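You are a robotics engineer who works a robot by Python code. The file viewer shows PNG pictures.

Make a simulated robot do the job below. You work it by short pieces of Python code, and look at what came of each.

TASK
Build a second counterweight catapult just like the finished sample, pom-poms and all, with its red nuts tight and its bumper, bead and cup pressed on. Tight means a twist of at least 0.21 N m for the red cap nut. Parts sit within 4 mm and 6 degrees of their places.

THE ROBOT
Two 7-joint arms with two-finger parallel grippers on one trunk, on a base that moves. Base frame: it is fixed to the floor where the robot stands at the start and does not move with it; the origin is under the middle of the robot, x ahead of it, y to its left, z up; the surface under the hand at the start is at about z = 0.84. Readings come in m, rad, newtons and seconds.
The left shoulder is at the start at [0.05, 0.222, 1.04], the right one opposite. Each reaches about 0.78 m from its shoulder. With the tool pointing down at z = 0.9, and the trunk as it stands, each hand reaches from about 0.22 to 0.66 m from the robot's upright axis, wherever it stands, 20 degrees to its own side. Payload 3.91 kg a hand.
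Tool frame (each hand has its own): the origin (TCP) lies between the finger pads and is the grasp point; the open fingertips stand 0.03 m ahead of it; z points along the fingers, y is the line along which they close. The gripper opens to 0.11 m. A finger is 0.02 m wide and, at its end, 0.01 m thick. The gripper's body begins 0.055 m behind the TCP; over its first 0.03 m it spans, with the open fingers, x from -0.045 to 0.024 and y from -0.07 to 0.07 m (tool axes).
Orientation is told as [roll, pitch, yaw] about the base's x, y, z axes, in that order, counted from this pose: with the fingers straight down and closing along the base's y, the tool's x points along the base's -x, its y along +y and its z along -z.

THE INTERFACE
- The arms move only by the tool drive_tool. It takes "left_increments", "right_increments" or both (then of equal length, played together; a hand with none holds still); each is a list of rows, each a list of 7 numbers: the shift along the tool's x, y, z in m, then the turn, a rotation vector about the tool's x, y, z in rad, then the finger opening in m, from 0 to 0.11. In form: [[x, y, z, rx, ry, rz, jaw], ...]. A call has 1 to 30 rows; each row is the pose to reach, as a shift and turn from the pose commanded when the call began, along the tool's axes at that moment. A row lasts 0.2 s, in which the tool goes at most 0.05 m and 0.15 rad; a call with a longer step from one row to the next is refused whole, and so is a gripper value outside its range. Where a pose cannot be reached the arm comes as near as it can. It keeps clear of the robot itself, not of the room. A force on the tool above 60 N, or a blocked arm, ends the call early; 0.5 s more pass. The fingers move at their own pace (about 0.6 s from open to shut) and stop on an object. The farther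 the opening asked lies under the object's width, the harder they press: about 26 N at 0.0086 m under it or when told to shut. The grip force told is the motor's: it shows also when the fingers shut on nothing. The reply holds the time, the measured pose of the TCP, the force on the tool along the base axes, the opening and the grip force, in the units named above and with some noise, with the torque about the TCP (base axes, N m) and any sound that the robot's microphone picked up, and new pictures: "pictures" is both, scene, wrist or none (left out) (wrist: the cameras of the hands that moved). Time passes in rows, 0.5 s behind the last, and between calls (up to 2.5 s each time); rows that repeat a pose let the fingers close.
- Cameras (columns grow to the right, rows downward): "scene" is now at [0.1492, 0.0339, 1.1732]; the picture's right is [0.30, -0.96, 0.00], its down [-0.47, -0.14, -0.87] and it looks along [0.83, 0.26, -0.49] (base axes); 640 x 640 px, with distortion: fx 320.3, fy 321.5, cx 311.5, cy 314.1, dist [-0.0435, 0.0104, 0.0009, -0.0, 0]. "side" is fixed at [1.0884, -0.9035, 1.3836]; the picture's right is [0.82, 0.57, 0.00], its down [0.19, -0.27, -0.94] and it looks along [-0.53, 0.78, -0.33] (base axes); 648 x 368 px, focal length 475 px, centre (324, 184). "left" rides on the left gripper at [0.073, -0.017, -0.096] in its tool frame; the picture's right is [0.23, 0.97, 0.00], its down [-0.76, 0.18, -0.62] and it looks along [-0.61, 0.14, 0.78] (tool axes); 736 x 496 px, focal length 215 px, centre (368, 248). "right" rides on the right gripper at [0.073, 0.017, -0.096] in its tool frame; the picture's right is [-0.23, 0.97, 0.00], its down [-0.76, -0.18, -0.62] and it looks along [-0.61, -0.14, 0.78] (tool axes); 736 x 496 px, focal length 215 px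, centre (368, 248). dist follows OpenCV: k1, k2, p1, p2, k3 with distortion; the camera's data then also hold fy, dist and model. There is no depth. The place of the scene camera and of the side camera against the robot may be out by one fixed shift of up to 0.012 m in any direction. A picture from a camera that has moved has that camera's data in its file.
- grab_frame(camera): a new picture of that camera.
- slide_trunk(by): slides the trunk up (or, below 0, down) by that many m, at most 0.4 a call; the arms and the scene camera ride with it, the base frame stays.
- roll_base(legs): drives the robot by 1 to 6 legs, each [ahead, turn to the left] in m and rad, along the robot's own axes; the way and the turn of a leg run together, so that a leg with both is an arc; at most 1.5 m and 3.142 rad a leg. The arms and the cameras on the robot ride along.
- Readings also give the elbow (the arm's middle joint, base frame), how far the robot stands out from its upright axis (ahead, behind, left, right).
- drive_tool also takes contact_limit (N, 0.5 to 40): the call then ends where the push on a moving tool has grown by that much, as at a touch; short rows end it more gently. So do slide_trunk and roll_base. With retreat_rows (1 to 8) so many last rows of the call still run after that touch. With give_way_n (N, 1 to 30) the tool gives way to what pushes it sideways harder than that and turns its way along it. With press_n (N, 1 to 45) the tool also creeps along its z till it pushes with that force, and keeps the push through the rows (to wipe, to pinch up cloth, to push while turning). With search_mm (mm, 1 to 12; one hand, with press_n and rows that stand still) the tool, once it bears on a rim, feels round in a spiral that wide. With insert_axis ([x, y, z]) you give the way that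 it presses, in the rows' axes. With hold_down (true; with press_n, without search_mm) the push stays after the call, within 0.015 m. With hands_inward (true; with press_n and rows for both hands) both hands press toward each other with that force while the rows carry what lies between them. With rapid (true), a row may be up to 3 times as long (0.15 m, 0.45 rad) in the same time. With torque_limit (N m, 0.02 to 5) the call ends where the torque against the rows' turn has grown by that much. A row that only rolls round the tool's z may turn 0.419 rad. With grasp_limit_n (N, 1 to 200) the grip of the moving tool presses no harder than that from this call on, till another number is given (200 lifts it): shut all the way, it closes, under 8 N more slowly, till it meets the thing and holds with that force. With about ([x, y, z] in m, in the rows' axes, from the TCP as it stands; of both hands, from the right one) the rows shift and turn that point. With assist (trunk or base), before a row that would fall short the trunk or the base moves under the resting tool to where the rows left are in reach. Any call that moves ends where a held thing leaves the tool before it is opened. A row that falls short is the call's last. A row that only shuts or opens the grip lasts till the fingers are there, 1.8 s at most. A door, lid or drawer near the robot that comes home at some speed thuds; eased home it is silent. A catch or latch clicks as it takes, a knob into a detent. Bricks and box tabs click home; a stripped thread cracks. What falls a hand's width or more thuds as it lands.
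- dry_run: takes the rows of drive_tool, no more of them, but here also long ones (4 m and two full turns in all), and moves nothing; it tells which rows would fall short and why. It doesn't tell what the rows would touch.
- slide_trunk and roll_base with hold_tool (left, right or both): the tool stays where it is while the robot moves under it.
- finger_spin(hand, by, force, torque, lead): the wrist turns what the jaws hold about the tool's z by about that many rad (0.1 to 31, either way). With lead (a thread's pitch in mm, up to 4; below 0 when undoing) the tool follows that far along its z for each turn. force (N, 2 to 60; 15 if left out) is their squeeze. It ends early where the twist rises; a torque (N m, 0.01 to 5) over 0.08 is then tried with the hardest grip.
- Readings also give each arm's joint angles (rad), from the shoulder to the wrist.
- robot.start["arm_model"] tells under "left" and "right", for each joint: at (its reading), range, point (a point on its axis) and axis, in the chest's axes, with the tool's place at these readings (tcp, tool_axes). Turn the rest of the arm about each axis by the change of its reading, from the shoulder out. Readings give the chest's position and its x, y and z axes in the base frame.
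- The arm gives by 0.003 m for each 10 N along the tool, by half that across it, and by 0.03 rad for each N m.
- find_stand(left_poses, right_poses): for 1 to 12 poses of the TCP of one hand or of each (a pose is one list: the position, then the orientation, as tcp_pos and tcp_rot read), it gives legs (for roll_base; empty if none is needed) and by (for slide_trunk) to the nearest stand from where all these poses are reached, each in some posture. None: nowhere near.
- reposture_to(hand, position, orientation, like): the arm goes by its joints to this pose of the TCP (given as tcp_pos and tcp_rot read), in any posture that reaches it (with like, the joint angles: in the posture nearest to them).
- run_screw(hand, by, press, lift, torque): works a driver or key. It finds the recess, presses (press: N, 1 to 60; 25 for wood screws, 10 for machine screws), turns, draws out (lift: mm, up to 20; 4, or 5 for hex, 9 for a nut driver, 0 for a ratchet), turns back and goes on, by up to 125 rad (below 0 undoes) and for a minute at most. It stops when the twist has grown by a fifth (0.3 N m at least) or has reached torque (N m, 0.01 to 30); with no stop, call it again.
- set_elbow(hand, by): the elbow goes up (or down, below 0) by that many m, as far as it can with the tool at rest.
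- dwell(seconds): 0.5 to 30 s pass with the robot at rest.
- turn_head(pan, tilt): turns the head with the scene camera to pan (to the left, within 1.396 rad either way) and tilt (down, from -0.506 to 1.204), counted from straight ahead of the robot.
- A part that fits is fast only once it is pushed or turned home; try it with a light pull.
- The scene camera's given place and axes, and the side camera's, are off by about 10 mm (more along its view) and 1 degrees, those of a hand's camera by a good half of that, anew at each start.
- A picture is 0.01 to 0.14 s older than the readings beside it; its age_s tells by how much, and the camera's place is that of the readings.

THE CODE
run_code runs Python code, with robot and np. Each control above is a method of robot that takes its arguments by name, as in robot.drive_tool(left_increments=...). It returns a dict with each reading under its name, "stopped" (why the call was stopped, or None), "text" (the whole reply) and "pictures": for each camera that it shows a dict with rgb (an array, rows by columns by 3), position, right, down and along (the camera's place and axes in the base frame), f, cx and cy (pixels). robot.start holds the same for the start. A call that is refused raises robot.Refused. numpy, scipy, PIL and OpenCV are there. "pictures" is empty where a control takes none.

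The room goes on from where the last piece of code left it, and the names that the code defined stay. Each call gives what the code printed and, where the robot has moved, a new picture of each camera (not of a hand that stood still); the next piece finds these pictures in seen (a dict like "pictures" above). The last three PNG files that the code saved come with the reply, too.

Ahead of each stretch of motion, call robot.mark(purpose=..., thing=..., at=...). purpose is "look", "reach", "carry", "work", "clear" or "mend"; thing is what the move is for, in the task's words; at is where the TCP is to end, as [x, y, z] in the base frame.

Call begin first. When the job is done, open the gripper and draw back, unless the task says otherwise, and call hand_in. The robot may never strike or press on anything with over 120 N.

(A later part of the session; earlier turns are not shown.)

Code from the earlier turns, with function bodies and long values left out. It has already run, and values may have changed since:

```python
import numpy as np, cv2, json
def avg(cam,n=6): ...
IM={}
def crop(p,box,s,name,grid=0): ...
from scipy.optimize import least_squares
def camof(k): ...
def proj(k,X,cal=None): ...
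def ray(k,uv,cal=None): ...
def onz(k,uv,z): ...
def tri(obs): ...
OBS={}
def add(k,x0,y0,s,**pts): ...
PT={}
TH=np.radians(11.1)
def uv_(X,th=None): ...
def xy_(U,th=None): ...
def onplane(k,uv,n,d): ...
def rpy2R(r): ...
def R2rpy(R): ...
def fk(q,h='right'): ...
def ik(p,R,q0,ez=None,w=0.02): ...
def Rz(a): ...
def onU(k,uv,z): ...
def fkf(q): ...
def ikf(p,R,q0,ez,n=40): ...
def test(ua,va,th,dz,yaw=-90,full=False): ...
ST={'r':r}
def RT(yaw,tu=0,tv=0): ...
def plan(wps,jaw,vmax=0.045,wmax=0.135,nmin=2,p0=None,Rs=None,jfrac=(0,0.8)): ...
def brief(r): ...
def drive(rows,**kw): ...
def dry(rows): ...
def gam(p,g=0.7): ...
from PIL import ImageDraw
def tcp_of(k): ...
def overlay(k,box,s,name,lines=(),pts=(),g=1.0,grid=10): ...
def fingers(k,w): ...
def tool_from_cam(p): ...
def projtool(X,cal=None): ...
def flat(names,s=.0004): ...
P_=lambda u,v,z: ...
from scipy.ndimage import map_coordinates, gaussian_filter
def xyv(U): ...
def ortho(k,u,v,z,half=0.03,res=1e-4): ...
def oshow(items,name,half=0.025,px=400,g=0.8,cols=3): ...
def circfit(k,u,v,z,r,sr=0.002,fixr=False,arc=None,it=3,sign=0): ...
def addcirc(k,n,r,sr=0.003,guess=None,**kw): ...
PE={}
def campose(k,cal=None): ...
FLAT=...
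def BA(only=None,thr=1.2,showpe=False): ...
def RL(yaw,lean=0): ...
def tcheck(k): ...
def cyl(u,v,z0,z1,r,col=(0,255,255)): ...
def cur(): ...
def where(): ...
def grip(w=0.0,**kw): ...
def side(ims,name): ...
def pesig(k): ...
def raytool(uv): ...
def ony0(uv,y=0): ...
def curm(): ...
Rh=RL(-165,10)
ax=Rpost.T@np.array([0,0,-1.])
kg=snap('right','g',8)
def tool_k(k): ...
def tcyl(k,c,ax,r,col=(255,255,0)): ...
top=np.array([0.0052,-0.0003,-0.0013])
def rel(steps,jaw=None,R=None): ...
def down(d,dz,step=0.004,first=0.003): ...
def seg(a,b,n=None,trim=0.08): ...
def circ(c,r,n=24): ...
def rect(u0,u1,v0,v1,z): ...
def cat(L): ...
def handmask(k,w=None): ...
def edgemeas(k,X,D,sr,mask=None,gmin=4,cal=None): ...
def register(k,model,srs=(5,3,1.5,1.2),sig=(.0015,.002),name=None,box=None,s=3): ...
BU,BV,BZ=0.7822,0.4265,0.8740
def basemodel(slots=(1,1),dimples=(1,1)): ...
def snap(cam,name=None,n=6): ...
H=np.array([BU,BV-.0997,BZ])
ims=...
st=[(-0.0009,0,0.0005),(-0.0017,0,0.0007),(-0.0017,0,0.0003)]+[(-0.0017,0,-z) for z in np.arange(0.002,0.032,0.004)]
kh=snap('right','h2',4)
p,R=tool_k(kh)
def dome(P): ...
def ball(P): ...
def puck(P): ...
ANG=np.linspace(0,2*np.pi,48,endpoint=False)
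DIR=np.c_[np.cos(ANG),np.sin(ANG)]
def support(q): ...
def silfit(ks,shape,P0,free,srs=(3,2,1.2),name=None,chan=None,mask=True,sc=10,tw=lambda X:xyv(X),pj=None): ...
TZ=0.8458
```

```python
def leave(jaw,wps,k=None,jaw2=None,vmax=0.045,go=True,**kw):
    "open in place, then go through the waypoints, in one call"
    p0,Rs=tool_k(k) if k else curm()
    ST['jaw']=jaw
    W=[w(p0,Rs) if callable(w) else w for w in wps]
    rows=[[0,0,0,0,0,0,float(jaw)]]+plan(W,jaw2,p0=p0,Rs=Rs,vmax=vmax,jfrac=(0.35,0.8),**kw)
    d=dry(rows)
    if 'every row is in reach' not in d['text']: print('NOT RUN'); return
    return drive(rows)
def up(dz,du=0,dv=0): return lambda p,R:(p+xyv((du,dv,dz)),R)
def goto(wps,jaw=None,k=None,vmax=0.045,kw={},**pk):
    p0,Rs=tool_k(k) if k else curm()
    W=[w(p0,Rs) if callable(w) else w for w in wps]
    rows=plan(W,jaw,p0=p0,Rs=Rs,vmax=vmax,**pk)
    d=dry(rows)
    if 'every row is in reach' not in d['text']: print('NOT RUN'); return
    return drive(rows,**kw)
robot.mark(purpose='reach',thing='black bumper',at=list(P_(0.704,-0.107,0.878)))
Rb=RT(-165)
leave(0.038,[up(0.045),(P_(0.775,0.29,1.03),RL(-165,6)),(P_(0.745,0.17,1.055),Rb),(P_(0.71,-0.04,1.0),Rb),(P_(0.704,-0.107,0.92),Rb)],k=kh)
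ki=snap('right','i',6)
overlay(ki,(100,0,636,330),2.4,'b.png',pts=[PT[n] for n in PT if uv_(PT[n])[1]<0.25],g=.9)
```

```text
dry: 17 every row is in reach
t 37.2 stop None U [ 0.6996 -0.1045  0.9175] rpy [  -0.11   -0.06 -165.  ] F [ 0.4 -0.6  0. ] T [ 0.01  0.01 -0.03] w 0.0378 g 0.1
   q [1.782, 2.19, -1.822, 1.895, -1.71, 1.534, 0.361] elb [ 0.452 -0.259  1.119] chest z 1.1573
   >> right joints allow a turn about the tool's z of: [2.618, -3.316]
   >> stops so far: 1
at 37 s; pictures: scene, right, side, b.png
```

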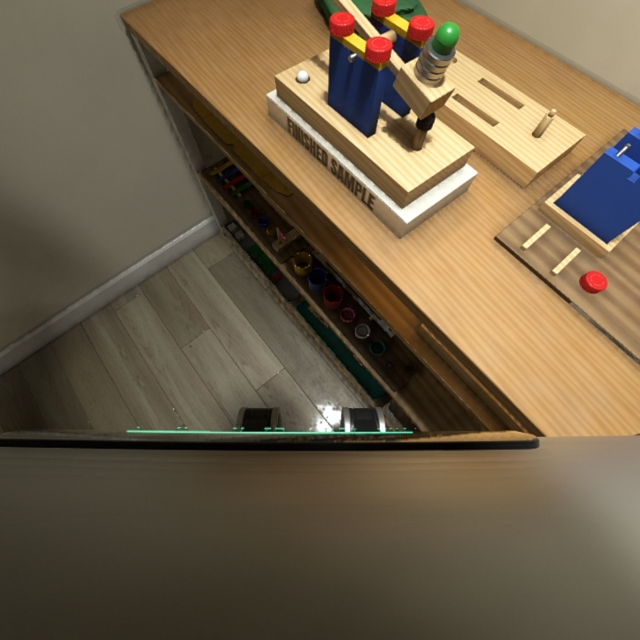

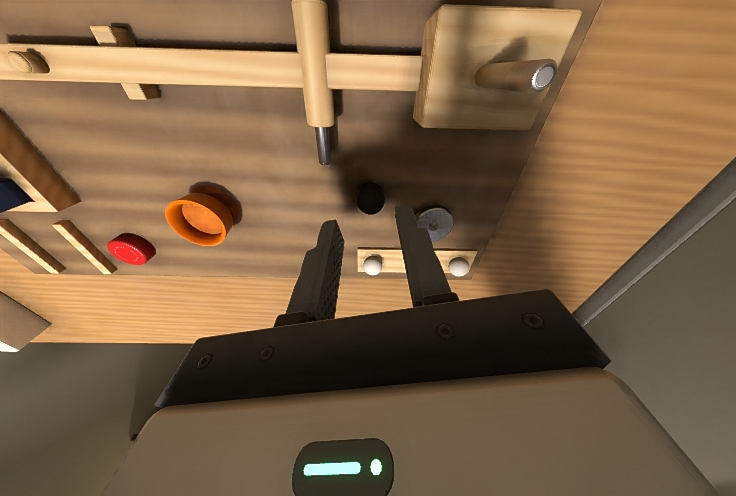

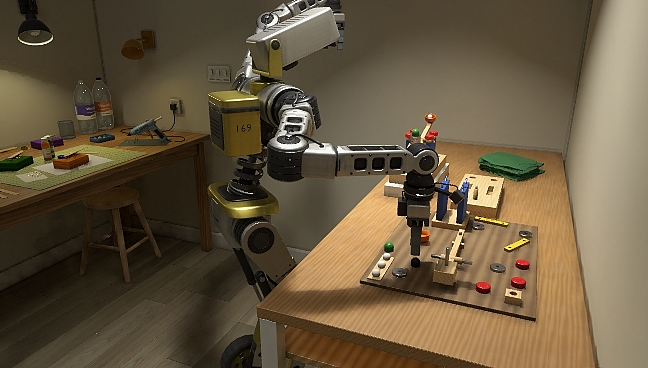

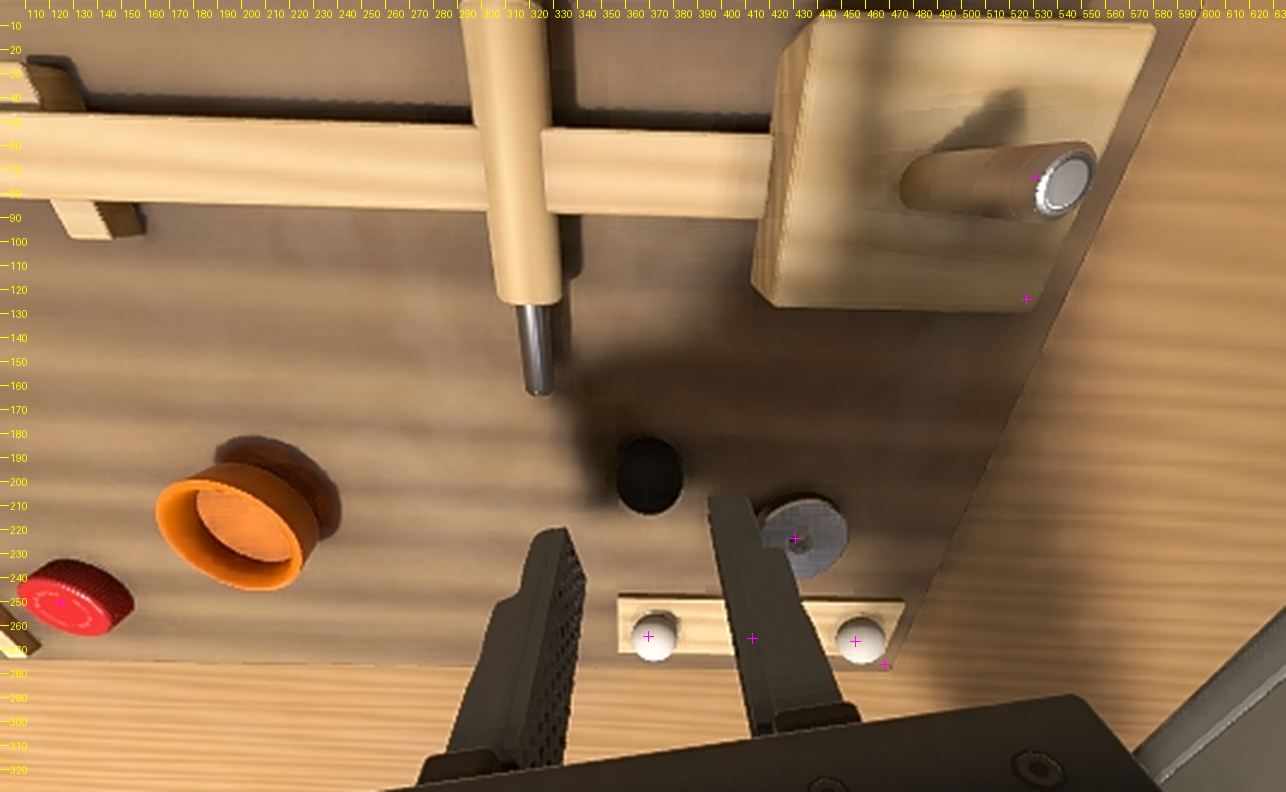

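```python
overlay(ki,(400,0,610,290),4.2,'a.png',g=.8)
overlay(ki,(0,0,350,290),4,'b.png',g=.8)
```

```text
at 37 s; pictures: a.png, b.png
```

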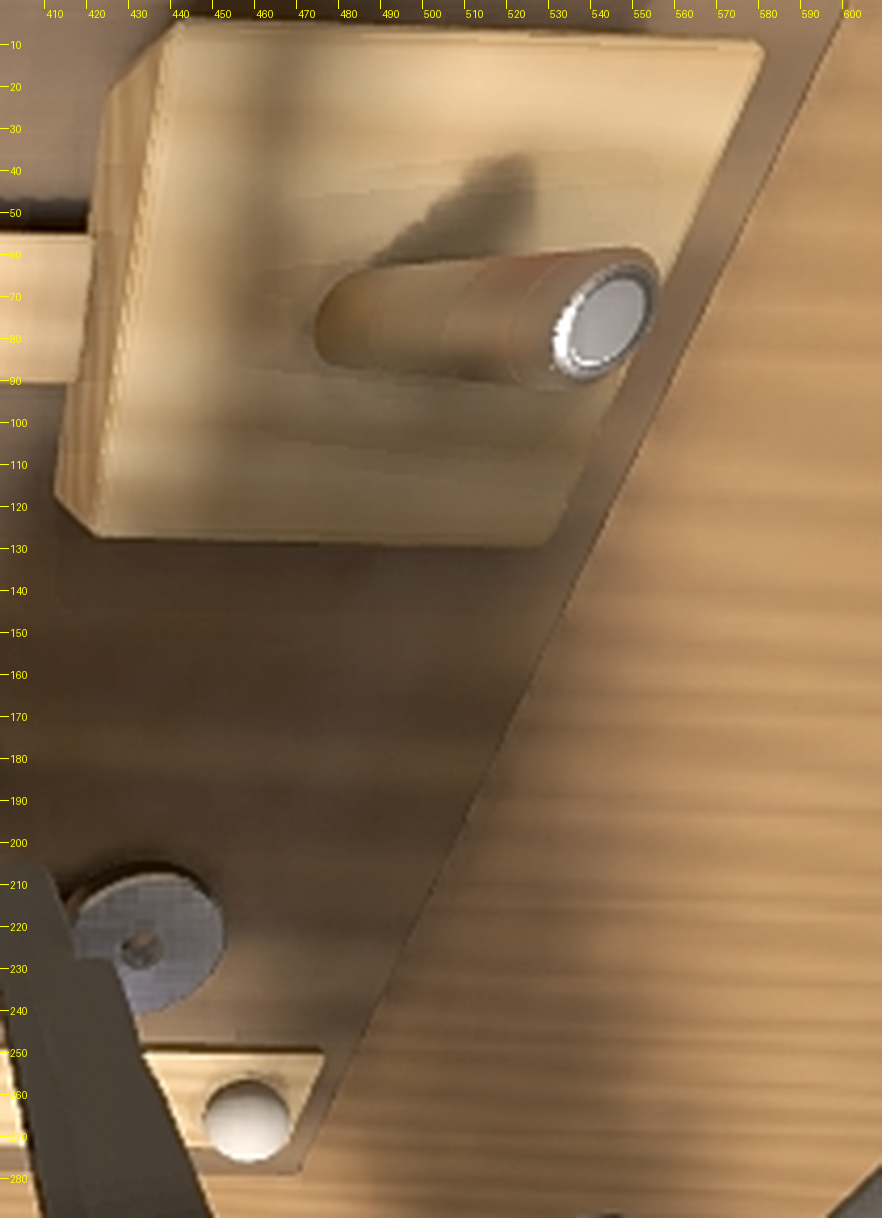

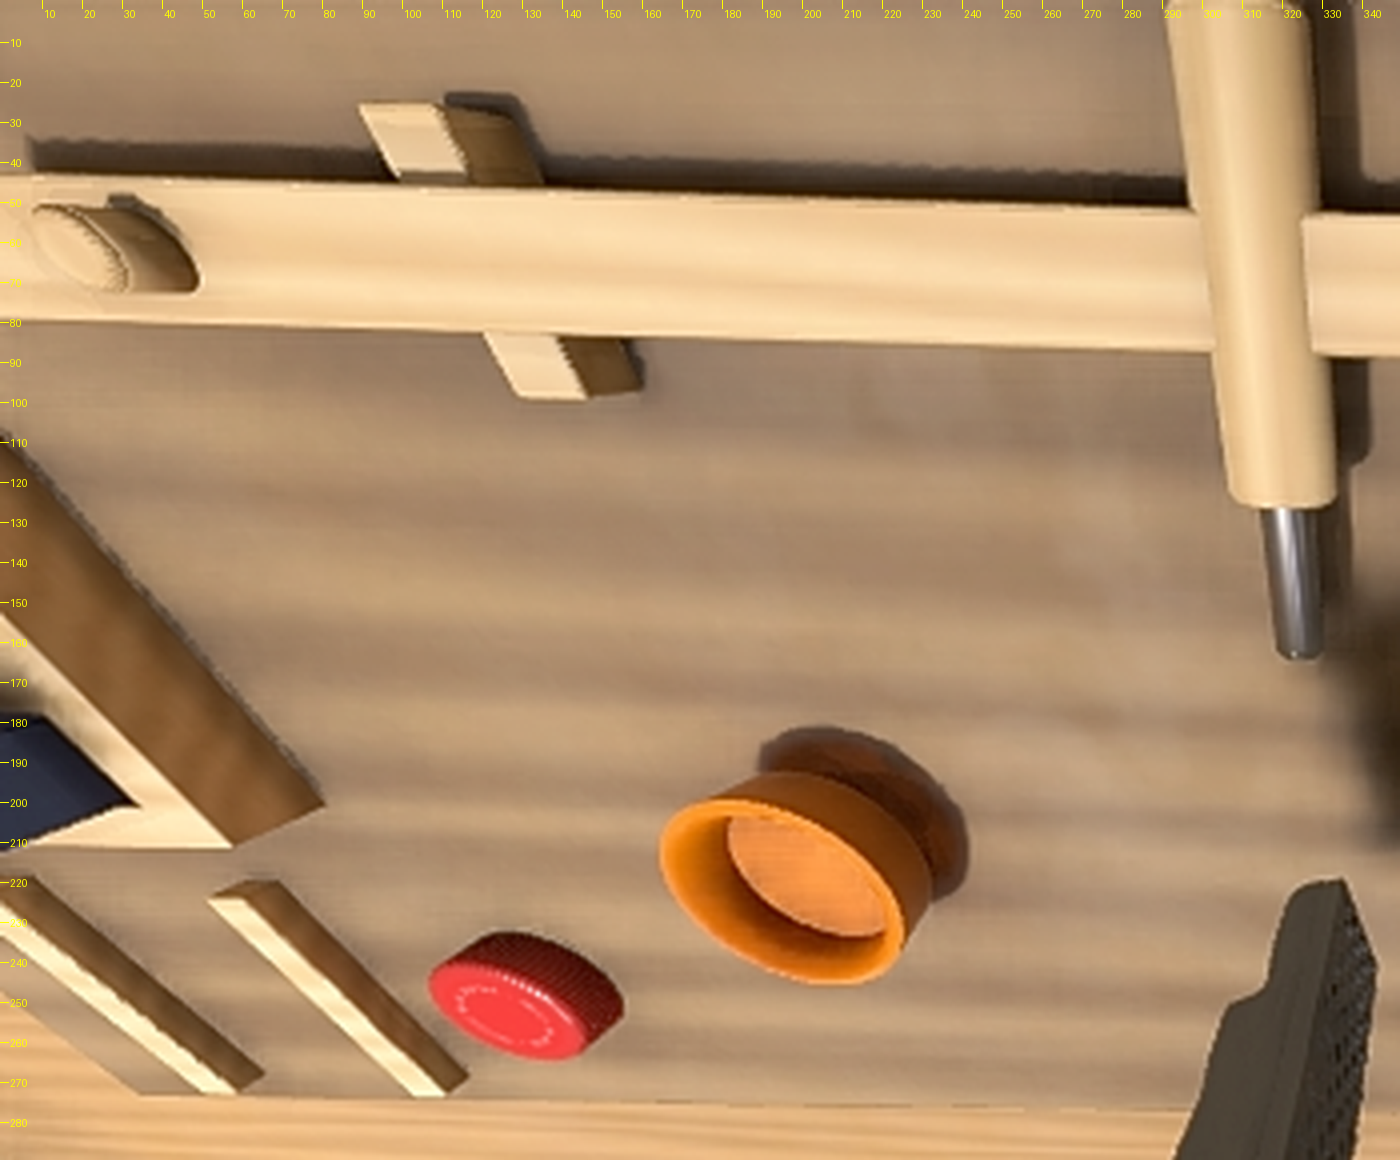

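```python
add(ki,400,0,4.2,pin=(603,320),kNR=(541,548),kFR=(769,42),w1=(142,948),p3=(247,1120),tNR=(299,1174))
add(ki,0,0,4,cpeg=(78,247),nut1=(506,1013),tNL=(141,1094),hNR=(232,848))
add(ki,100,0,2.4,p1=(654,638))
OBS['pin']['scene0']=np.array([422.0,275.0]); OBS['pin']['side0']=np.array([447.0,247.6])
BA(only=['pin','kNR','kFR','w1','p1','p3','tNR','tNL','cpeg','nut1','hNR','hole','bFR','bNL','w2','w4','w3'],showpe='right_')
TZ=float(np.mean([PT[n][2] for n in FLAT[0]])); print(TZ)
BUMP=silfit([ki,'scene0'],dome,[0.704,-0.108,TZ,0.0102,0.02],[0,1,3,4],name='a.png',chan=lambda A:-A.mean(2))
BUMP=silfit([ki],dome,BUMP,[0,1,3],name='b.png',chan=lambda A:-A.mean(2))
p,R=tool_k(ki); print(uv_(p))
```

```text
right [-0.2 -5.7  1. ] [-0.33  0.16  0.27] +- [0.3 0.3 0.7]
right_c [-0.4 -0.3  0.5] [-0.01  0.11  0.03] +- [0.5 0.5 0.5]
right_b [-0.4  0.9  0.3] [0.04 0.01 0.02] +- [0.6 0.6 0.5]
right_i [ 0.6  1.2 -0.4] [-0.02 -0.09 -0.03] +- [0.5 0.5 0.5]
right_g [ 0.1 -1.  -0.5] [-0.   -0.03 -0.  ] +- [0.6 0.5 0.4]
right_d [-0.1 -0.6 -0.2] [-0.06  0.03 -0.01] +- [0.6 0.6 0.5]
tNL [0.6031 0.2467 0.8464] [0.6 0.6 0.8] 7 {'right0': 0.8, 'scene1': 0.8, 'scene4': 1.8}
nut1 [0.645  0.1135 0.8585] [0.6 0.5 0.8] 8 {'scene4': 1.3}
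hole [0.7821 0.327  0.8741] [0.7 0.7 0.9] 6 {}
w3 [0.9327 0.1708 0.8552] [0.7 0.7 0.8] 6 {'right3': 1.1}
cpeg [0.7782 0.0586 0.8764] [0.5 0.5 0.8] 5 {}
p1 [ 0.6349 -0.1117  0.8586] [0.7 0.6 0.9] 7 {}
p3 [ 0.6352 -0.1956  0.8585] [0.7 0.7 0.9] 7 {'right_c': 0.8}
w1 [ 0.6798 -0.162   0.8551] [0.6 0.6 0.8] 7 {}
tNR [ 0.6064 -0.2214  0.8465] [0.8 0.8 0.9] 6 {'side0': 0.8, 'right0': 0.8}
w2 [ 0.8809 -0.05    0.8552] [0.6 0.6 0.8] 6 {}
kNR [ 0.7585 -0.185   0.8879] [0.6 0.8 1.1] 3 {}
kFR [ 0.7996 -0.185   0.8884] [0.7 0.7 1. ] 3 {'side0': 1.1}
pin [ 0.7791 -0.1545  0.9291] [0.6 0.7 1. ] 3 {'scene0': 0.8}
tFL [0.9592 0.25   0.8464] [1.1 0.9 0.9] 3 {'side0': 1.4}
w4 [0.8118 0.1707 0.8552] [0.5 0.5 0.8] 3 {}
bFR [0.8466 0.2773 0.8741] [0.6 0.6 0.8] 7 {}
bNL [0.7176 0.5768 0.8742] [1.  1.1 0.9] 4 {}
sbFR [0.6318 0.35   0.9139] [0.7 0.7 1.1] 4 {'scene4': 0.9, 'left0': 1.5, 'scene1': 0.8}
hNR [0.691  0.1281 0.8649] [0.5 0.5 0.8] 5 {}
skNL [0.548  0.4445 1.0068] [1.  1.1 1.1] 5 {'scene4': 1.5, 'left_b': 0.8, 'left0': 1.1}
0.846473053683571
sil [ 0.7025 -0.1076  0.8465  0.0106  0.0211] med 0.12 n 91
sil [ 0.7025 -0.1076  0.8465  0.0107  0.0211] med 0.09 n 43
[ 0.6991 -0.1057  0.9177]
at 37 s; pictures: a.png, b.png
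```

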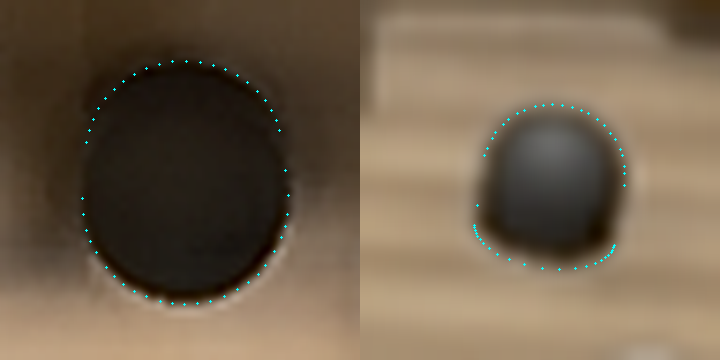

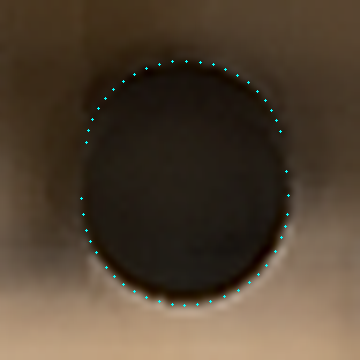

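```python
goto([(P_(BUMP[0],BUMP[1],0.895),Rb),(P_(BUMP[0],BUMP[1],TZ+0.032),Rb)],None,k=ki,vmax=0.018)
grip(0.0)
kj=snap('right','j',6)
def traymodel():
    C=[uv_(PT[n]) for n in ['tNL','tNR','tFR','tFL']]
    L=[seg(C[i],C[(i+1)%4]) for i in range(4)]
    return L
where()
overlay(kj,(300,170,440,290),7,'a.png',g=.5)
```

```text
dry: 4 every row is in reach
t 38.5 stop None U [ 0.7042 -0.1085  0.88  ] rpy [  -0.11   -0.06 -165.  ] F [-0.7 -0.3  0.3] T [0.02 0.02 0.03] w 0.0378 g 0.1
   q [1.799, 2.169, -1.957, 1.841, -1.747, 1.417, 0.349] elb [ 0.458 -0.251  1.116] chest z 1.1575
   >> right joints allow a turn about the tool's z of: [2.618, -3.316]
   >> stops so far: 1
t 39.0 stop None U [ 0.7042 -0.1083  0.8799] rpy [  -0.11   -0.06 -165.  ] F [ 0.1 -0.4  0. ] T [-0.   -0.01  0.  ] w 0.0213 g 25.9
   q [1.799, 2.169, -1.957, 1.841, -1.747, 1.417, 0.349] elb [ 0.458 -0.251  1.116] chest z 1.1575
   >> right joints allow a turn about the tool's z of: [2.618, -3.316]
   >> stops so far: 1
true tcp [ 0.705  -0.1083  0.8791] tip [ 0.705  -0.1083  0.8491] rpy [  -0.09    0.02 -165.02]
at 39 s; pictures: scene, right, side, a.png
```

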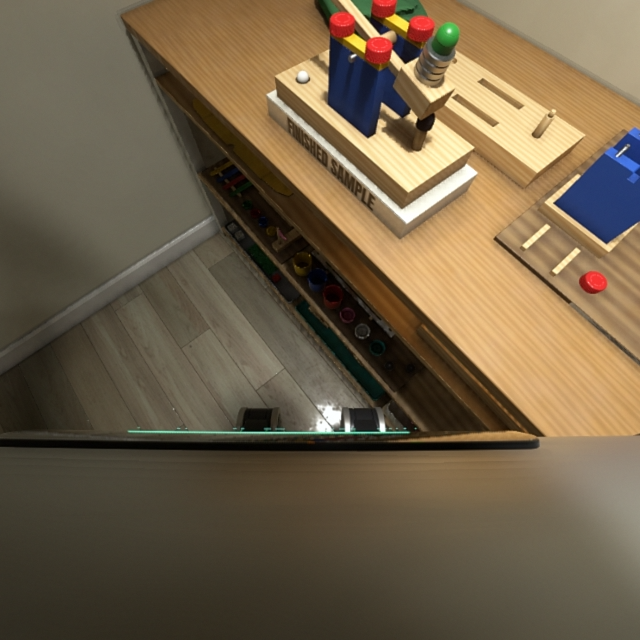

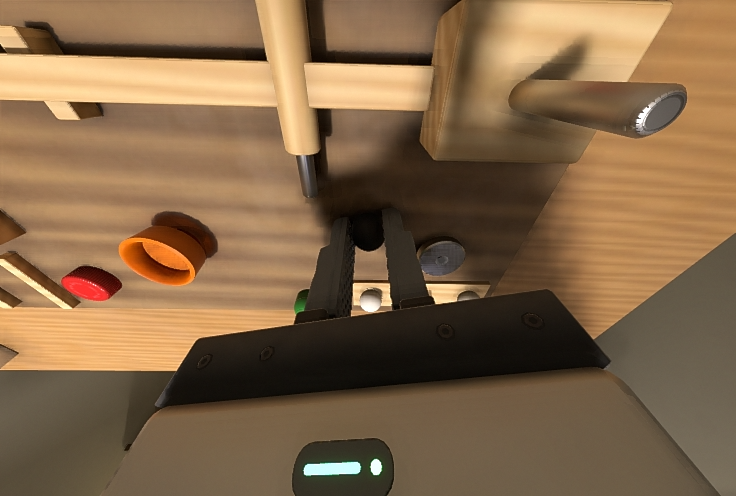

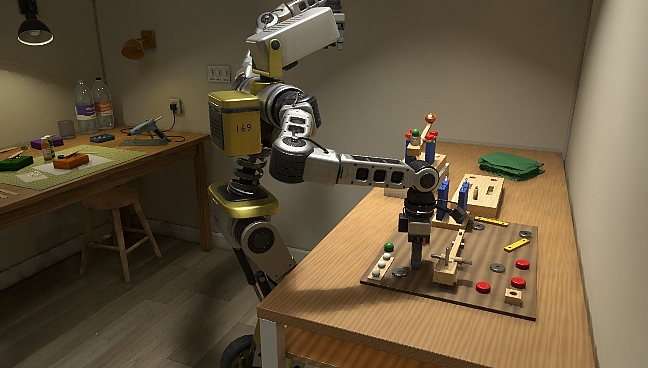

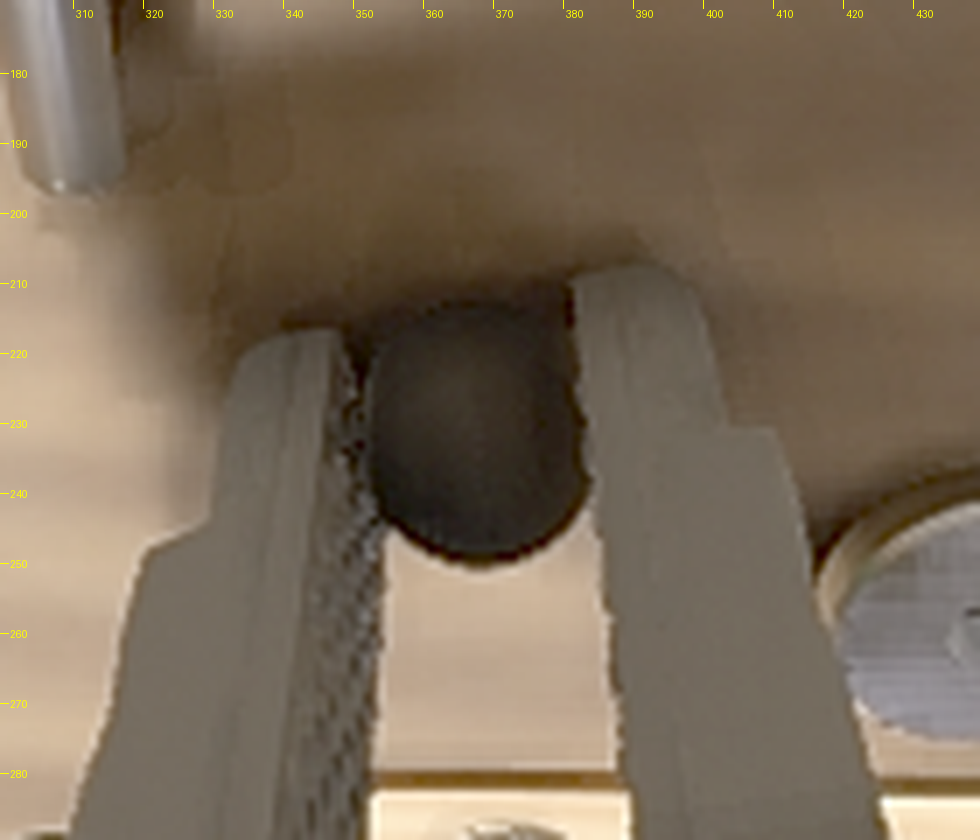

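```python
overlay(kj,(400,0,710,320),3.6,'b.png',g=.8,pts=[PT[n] for n in ['pin','kNR','kFR','w1','p1','p3']])
robot.mark(purpose='carry',thing='black bumper',at=list(P_(0.782,0.327,0.932)))
goto([up(0.05),(P_(0.715,-0.04,1.0),Rb),(P_(0.75,0.17,1.055),Rb),(P_(0.777,0.30,1.03),Rb),(P_(0.782,0.327,0.98),Rb)],None)
kk=snap('right','k',6); register(kk,basemodel())
p,R=tool_k(kk); print(uv_(p),np.degrees(R2rpy(Rz(-TH)@R)))
overlay(kk,(320,150,420,260),10,'a.png',g=.6,lines=cyl(BU,BV-.0997,.908,.916,.0035))
```

```text
dry: 15 every row is in reach
t 42.5 stop None U [0.783  0.3292 0.9779] rpy [  -0.11   -0.06 -165.  ] F [ 0.3  0.  -0.1] T [ 0.02 -0.02 -0.03] w 0.0213 g 25.9
   q [1.62, 0.773, -1.628, 1.011, -1.527, 1.567, 0.874] elb [0.642 0.078 1.167] chest z 1.1573
   >> right joints allow a turn about the tool's z of: [2.094, -3.84]
   >> stops so far: 1
reg right_k n 331 med px 0.19 inl 0.92 shift [ 0.8 -0.2 -0. ] [-0.02  0.02  0.14]
[0.7836 0.3282 0.9781] [  -0.0092    0.0001 -164.929 ]
at 43 s; pictures: scene, right, side, b.png, a.png
```

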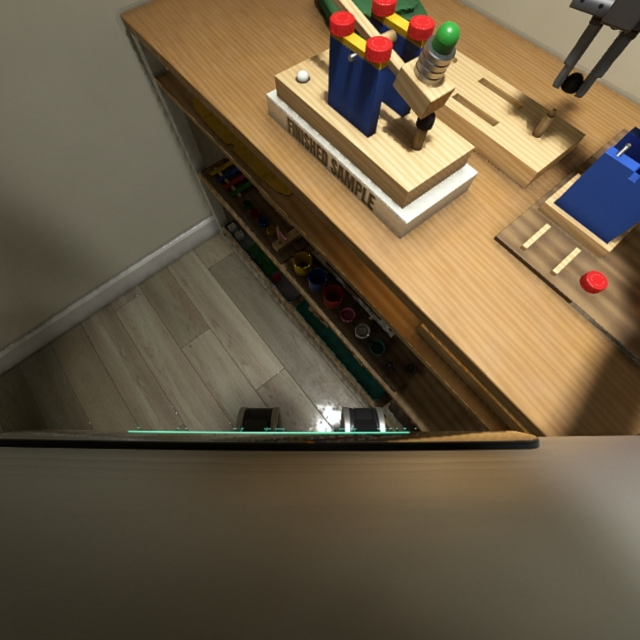

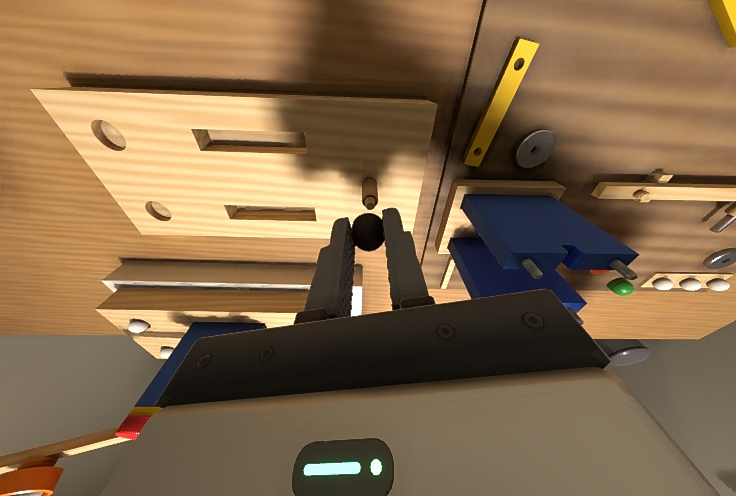

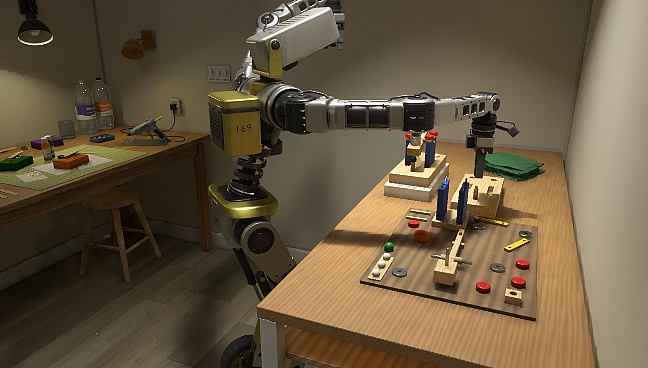

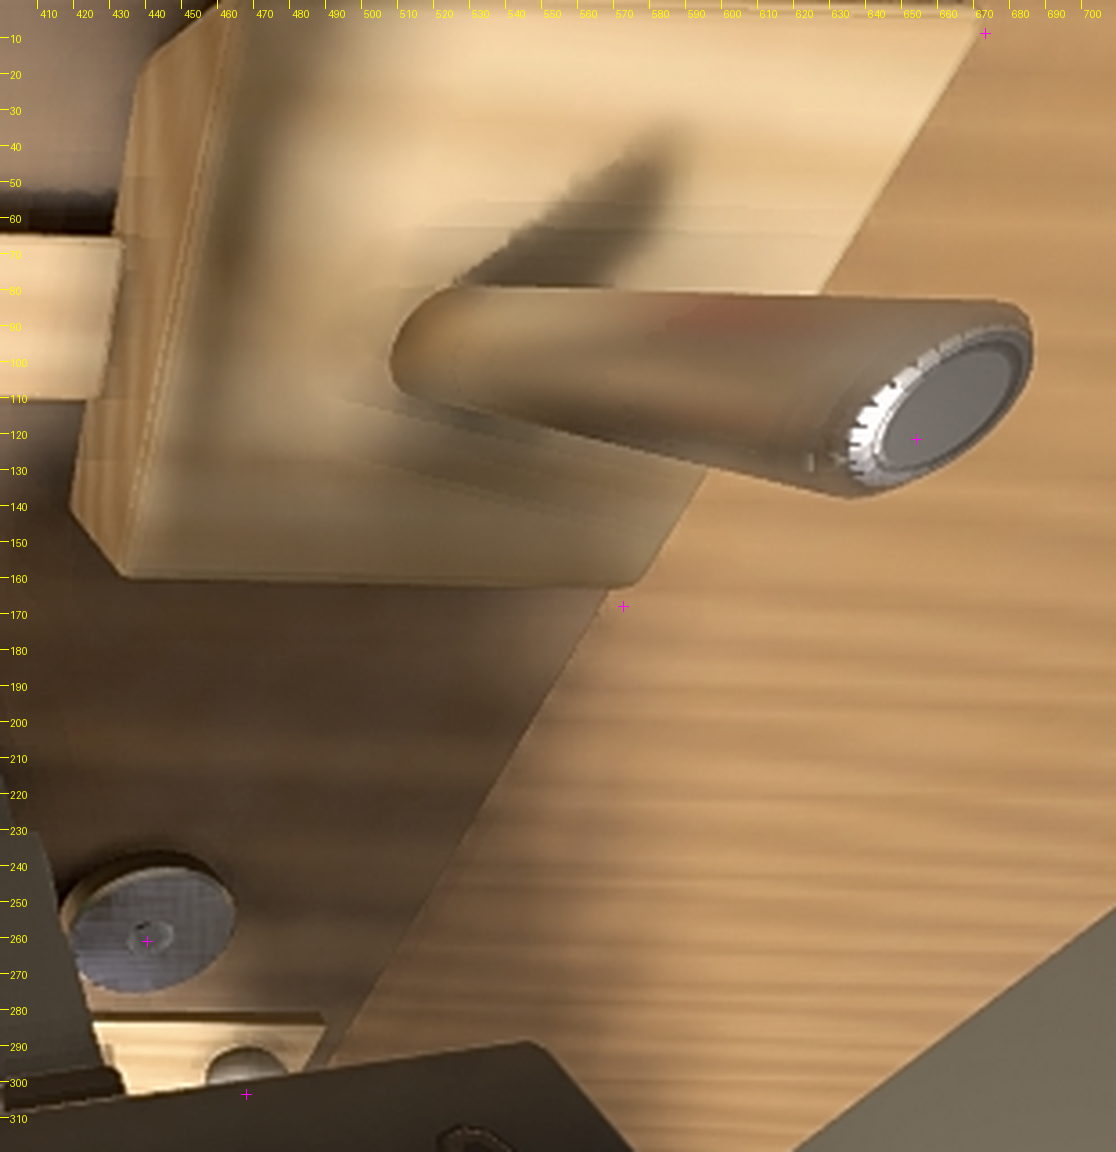

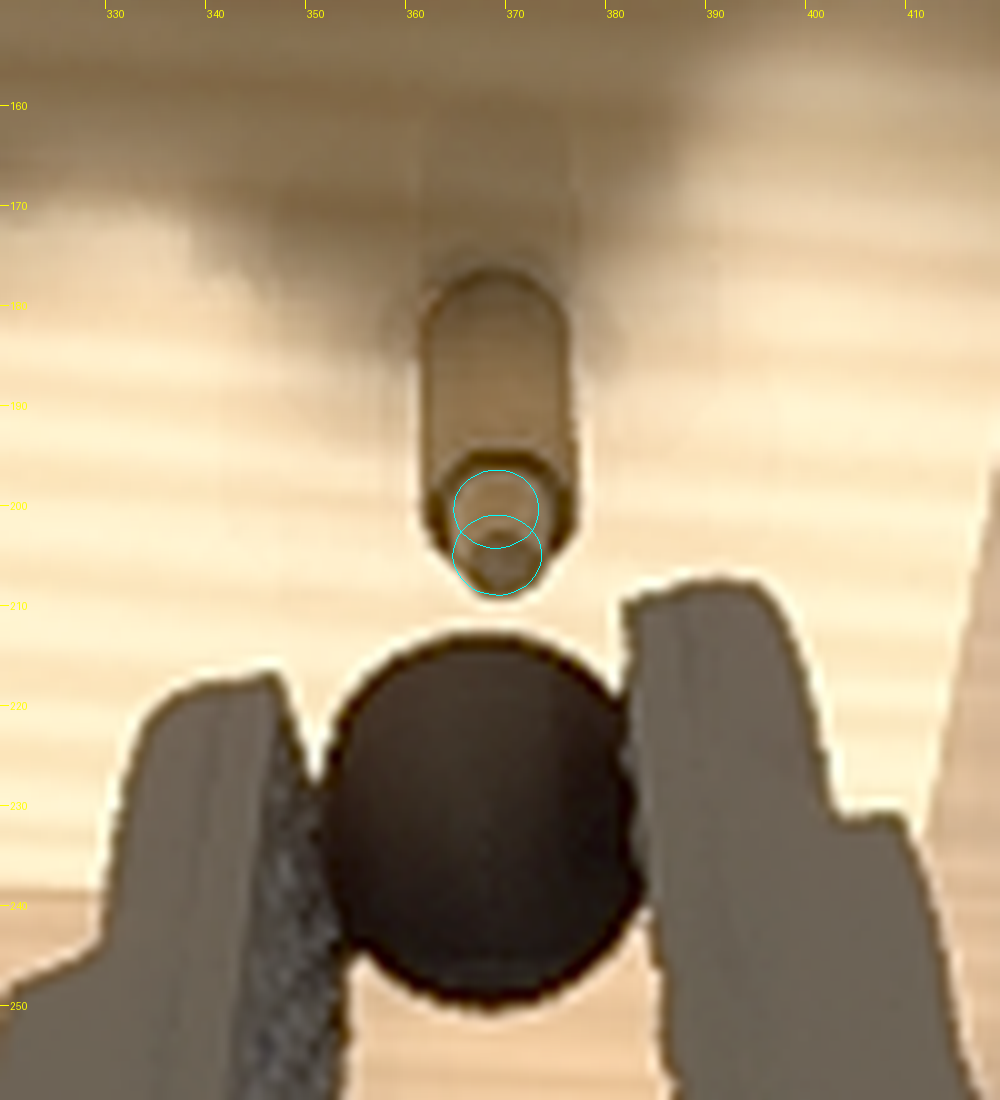

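```python
add(kj,400,0,3.6,pin=(947,410),kNR=(636,587),w1=(151,936))
BA(only=['pin','kNR','w1'],showpe='right_j')
p,R=tool_k(kj); print('bumper in hand from before',R.T@(xyv([BUMP[0],BUMP[1],TZ])-p))
inhand=lambda k,X:projtool(X*np.array([1,1,-1]))
B2=silfit([kk],dome,[-0.001,0,-0.0323,0.0106,0.0211],[0,1],name='a.png',chan=lambda A:-A.mean(2),mask=False,pj=inhand)
register(kk,basemodel())
PEG=onU(kk,(369.4,205.5),0.916); print(PEG, uv_(tri([(kk,(369.4,205.5)),(kg,(0,0))])) if 0 else '')
p,R=tool_k(kk); bb=np.array([B2[0],B2[1],0.0323]); print('offset',uv_(p+R@bb)-PEG)
```

```text
right [-0.2 -5.7  1.1] [-0.32  0.17  0.24] +- [0.3 0.3 0.7]
right_j [-0.8  0.2  0.1] [-0.01  0.08 -0.05] +- [0.4 0.5 0.4]
tNL [0.6031 0.2465 0.8462] [0.6 0.6 0.8] 7 {'right0': 0.8, 'scene4': 1.7}
nut1 [0.6451 0.1133 0.8583] [0.5 0.5 0.8] 8 {'scene4': 1.3}
w1 [ 0.6802 -0.1622  0.8549] [0.6 0.6 0.8] 8 {}
kNR [ 0.7592 -0.1855  0.8872] [0.5 0.7 1. ] 4 {'scene0': 0.9}
pin [ 0.7795 -0.1547  0.929 ] [0.5 0.6 0.8] 4 {'scene0': 0.8}
tFL [0.9592 0.25   0.8462] [1.1 0.9 0.9] 3 {'side0': 1.4}
sbFR [0.6318 0.3499 0.9137] [0.7 0.7 1.1] 4 {'scene4': 0.9, 'left0': 1.5, 'scene1': 0.8}
skNL [0.548  0.4444 1.0066] [1. 1. 1.] 5 {'scene4': 1.5, 'left_b': 0.8, 'left0': 1.1}
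bumper in hand from before [-0.0016 -0.0007  0.0329]
sil [-0.0017 -0.0003 -0.0323  0.0106  0.0211] med 0.22 n 39
reg right_k n 331 med px 0.18 inl 0.92 shift [ 0.9 -0.2  0.1] [-0.03  0.02  0.12]
[0.7818 0.3266 0.916 ] 
offset [0.0001 0.0014 0.0299]
at 43 s; pictures: a.png
```

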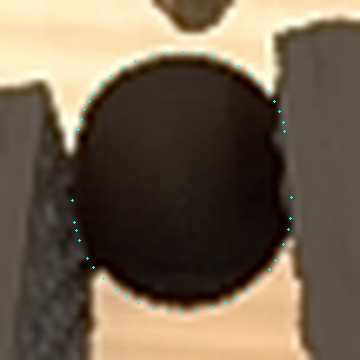

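```python
bb=np.array([-0.0016,-0.0002,0.0325])
def place_to(k,target,off,R=None,vmax=0.015,via=None,**kw):
    "bring the in-hand point off to the table-frame target, from the pose that picture k shows"
    p,Rk=tool_k(k); R=Rk if R is None else R
    T=xyv(target)-R@off
    W=[(T,R)] if via is None else [(T+[0,0,via],R),(T,R)]
    return drive(plan(W,None,p0=p,Rs=Rk,vmax=vmax),**kw)
def offset(k,target,off):
    p,R=tool_k(k); d=uv_(p+R@off)-np.array(target); print('offset mm',np.round(d*1e3,1),'rpy',np.round(np.degrees(R2rpy(Rz(-TH)@R)),2)); return d
place_to(kk,PEG+[0,0,0.002],bb,via=0.012)
k=snap('right','k2',4); register(k,basemodel()); offset(k,PEG,bb)
```

```text
t 43.6 stop None U [0.7819 0.3267 0.9507] rpy [  -0.11   -0.06 -165.  ] F [ 0.7 -0.6 -0.5] T [ 0.02 -0.01 -0.04] w 0.0213 g 25.8
   q [1.571, 0.784, -1.634, 1.026, -1.538, 1.515, 0.88] elb [0.644 0.072 1.155] chest z 1.1573
   >> right joints allow a turn about the tool's z of: [2.094, -3.84]
   >> stops so far: 1
reg right_k2 n 328 med px 0.17 inl 0.9 shift [ 1.  -0.2 -1.5] [-0.06 -0.03  0.1 ]
offset mm [-0.3 -0.9  2.7] rpy [   0.02   -0.   -164.94]
at 44 s; pictures: scene, right, side
```

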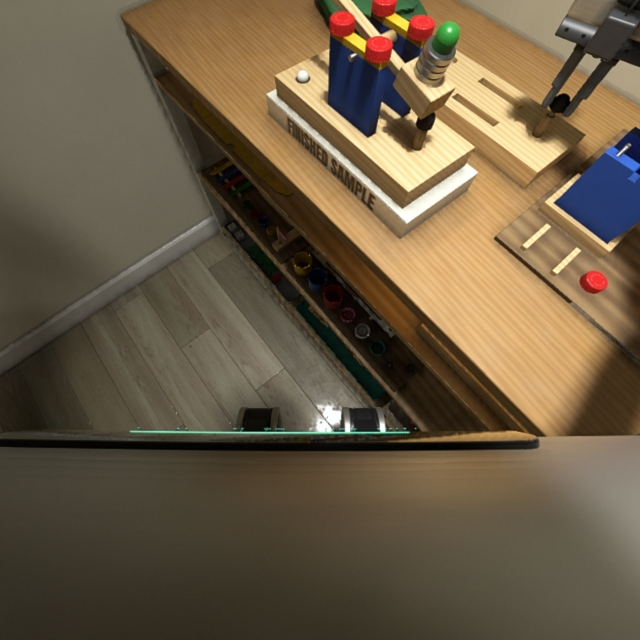

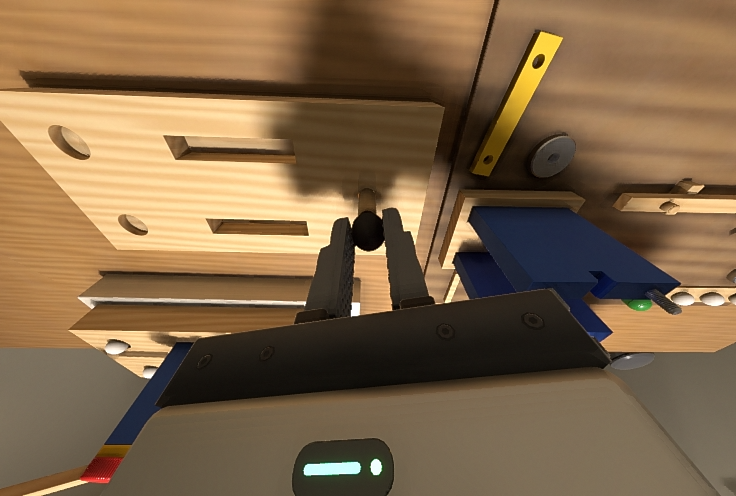

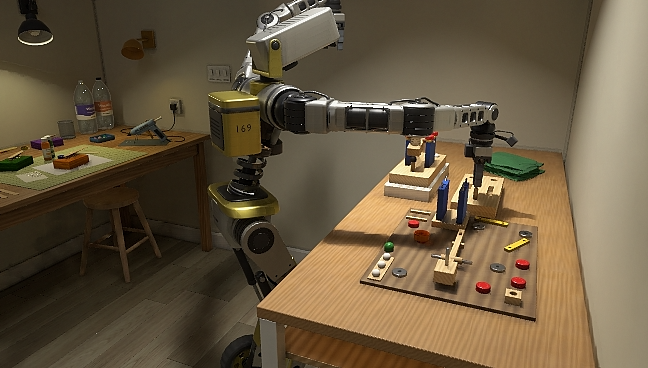

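```python
r=drive(rel(down((0.0002,0.0006),0.016,step=0.002,first=0.0015),R=Rb),contact_limit=8)
k=snap('right','k3',4); register(k,basemodel()); offset(k,PEG,bb)
B3=silfit([k],dome,[-0.0016,0,-0.0325,0.0106,0.0211],[1,2],name='a.png',chan=lambda A:-A.mean(2),mask=False,pj=inhand)
```

```text
t 45.8 stop None U [0.7833 0.3259 0.9383] rpy [  -0.11    0.06 -165.  ] F [ 0.2 -0.9  7.5] T [-0.04 -0.01 -0.02] w 0.0211 g 25.8
   q [1.545, 0.777, -1.635, 1.009, -1.541, 1.491, 0.871] elb [0.643 0.078 1.151] chest z 1.1578
   >> right joints allow a turn about the tool's z of: [2.094, -3.84]
   >> heard: snap
   >> stops so far: 1
reg right_k3 n 319 med px 0.19 inl 0.9 shift [ 1.4  0.3 -1. ] [-0.14  0.02  0.12]
offset mm [ 0.7 -0.6 -9.6] rpy [  -0.01    0.03 -164.99]
sil [-0.0016 -0.0003 -0.0323  0.0106  0.0211] med 0.29 n 42
at 46 s; pictures: scene, right, side, a.png
```

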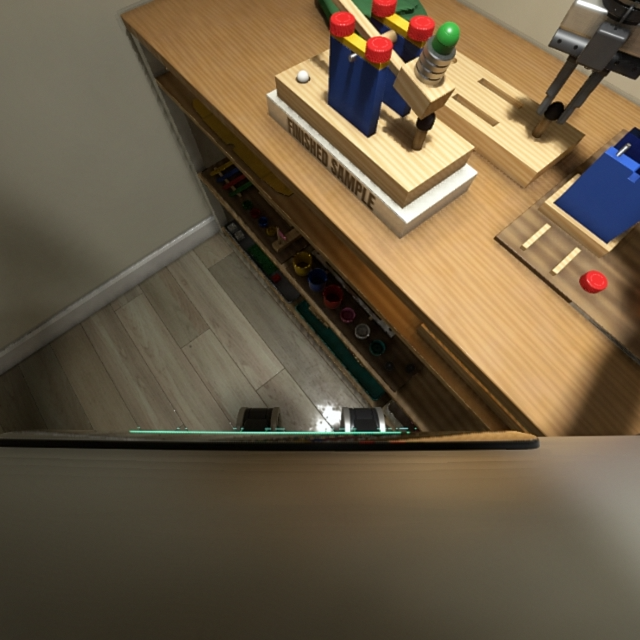

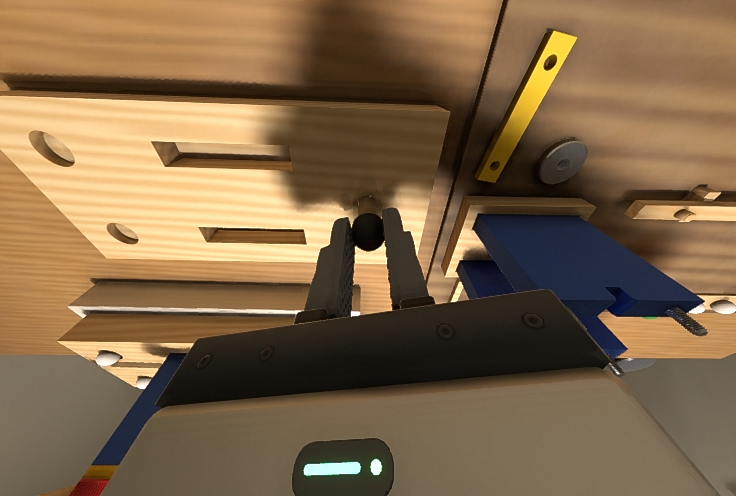

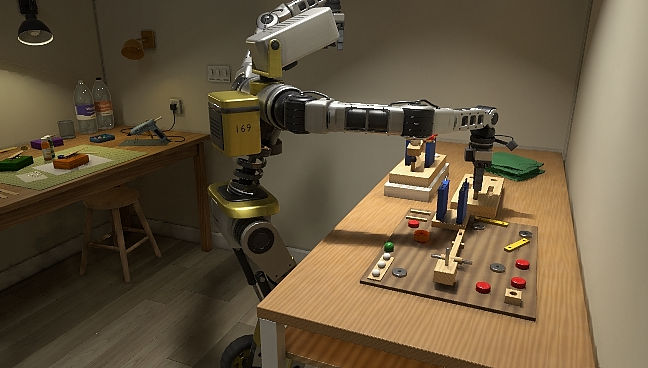

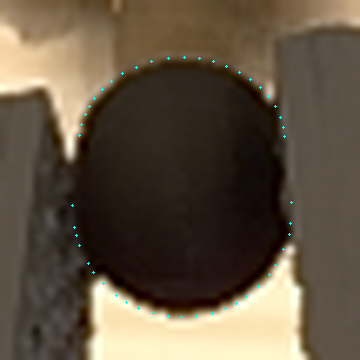

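```python
robot.mark(purpose='work',thing='black bumper',at=list(P_(0.783,0.326,0.938)))
r=drive(rel([(0,0,-0.0015),(0,0,-0.003),(0,0,-0.003)],R=Rb))
k=snap('right','k4',4); register(k,basemodel()); offset(k,PEG,bb)
r=drive(rel([(0,0,0.003),(0,0,0.006),(0,0,0.008)],R=Rb))
k5=snap('right','k5',4); register(k5,basemodel()); offset(k5,PEG,bb)
ks=snap('scene','k5',4)
side([overlay(kx,(330,170,410,260),7,None,g=.6) for kx in (k,k5)],'a.png')
crop(IM[ks],(510,80,590,150),10,'b.png')
```

```text
t 46.5 stop None U [0.7836 0.326  0.9381] rpy [  -0.4     0.11 -165.05] F [-0.2  0.4 11.7] T [-0.06  0.06 -0.01] w 0.0211 g 25.9
   q [1.543, 0.777, -1.634, 1.007, -1.541, 1.487, 0.867] elb [0.643 0.078 1.151] chest z 1.1579
   >> right joints allow a turn about the tool's z of: [2.094, -3.84]
   >> stops so far: 1
reg right_k4 n 319 med px 0.18 inl 0.89 shift [ 0.8  0.2 -0.5] [-0.04  0.02  0.11]
offset mm [ 0.9 -0.4 -9.7] rpy [  -0.19    0.1  -164.96]
t 47.4 stop None U [0.7839 0.3255 0.9402] rpy [  -0.17    0.   -165.17] F [-0.1  0.  -0.5] T [0.04 0.01 0.  ] w 0.0211 g 25.7
   q [1.548, 0.78, -1.634, 1.014, -1.541, 1.494, 0.873] elb [0.642 0.074 1.151] chest z 1.1578
   >> right joints allow a turn about the tool's z of: [2.094, -3.84]
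   >> stops so far: 1
reg right_k5 n 318 med px 0.2 inl 0.89 shift [ 1.5  0.4 -1.5] [ 0.   -0.02  0.15]
offset mm [ 0.9 -0.8 -9. ] rpy [  -0.01   -0.03 -164.96]
at 47 s; pictures: scene, side, a.png, b.png
```

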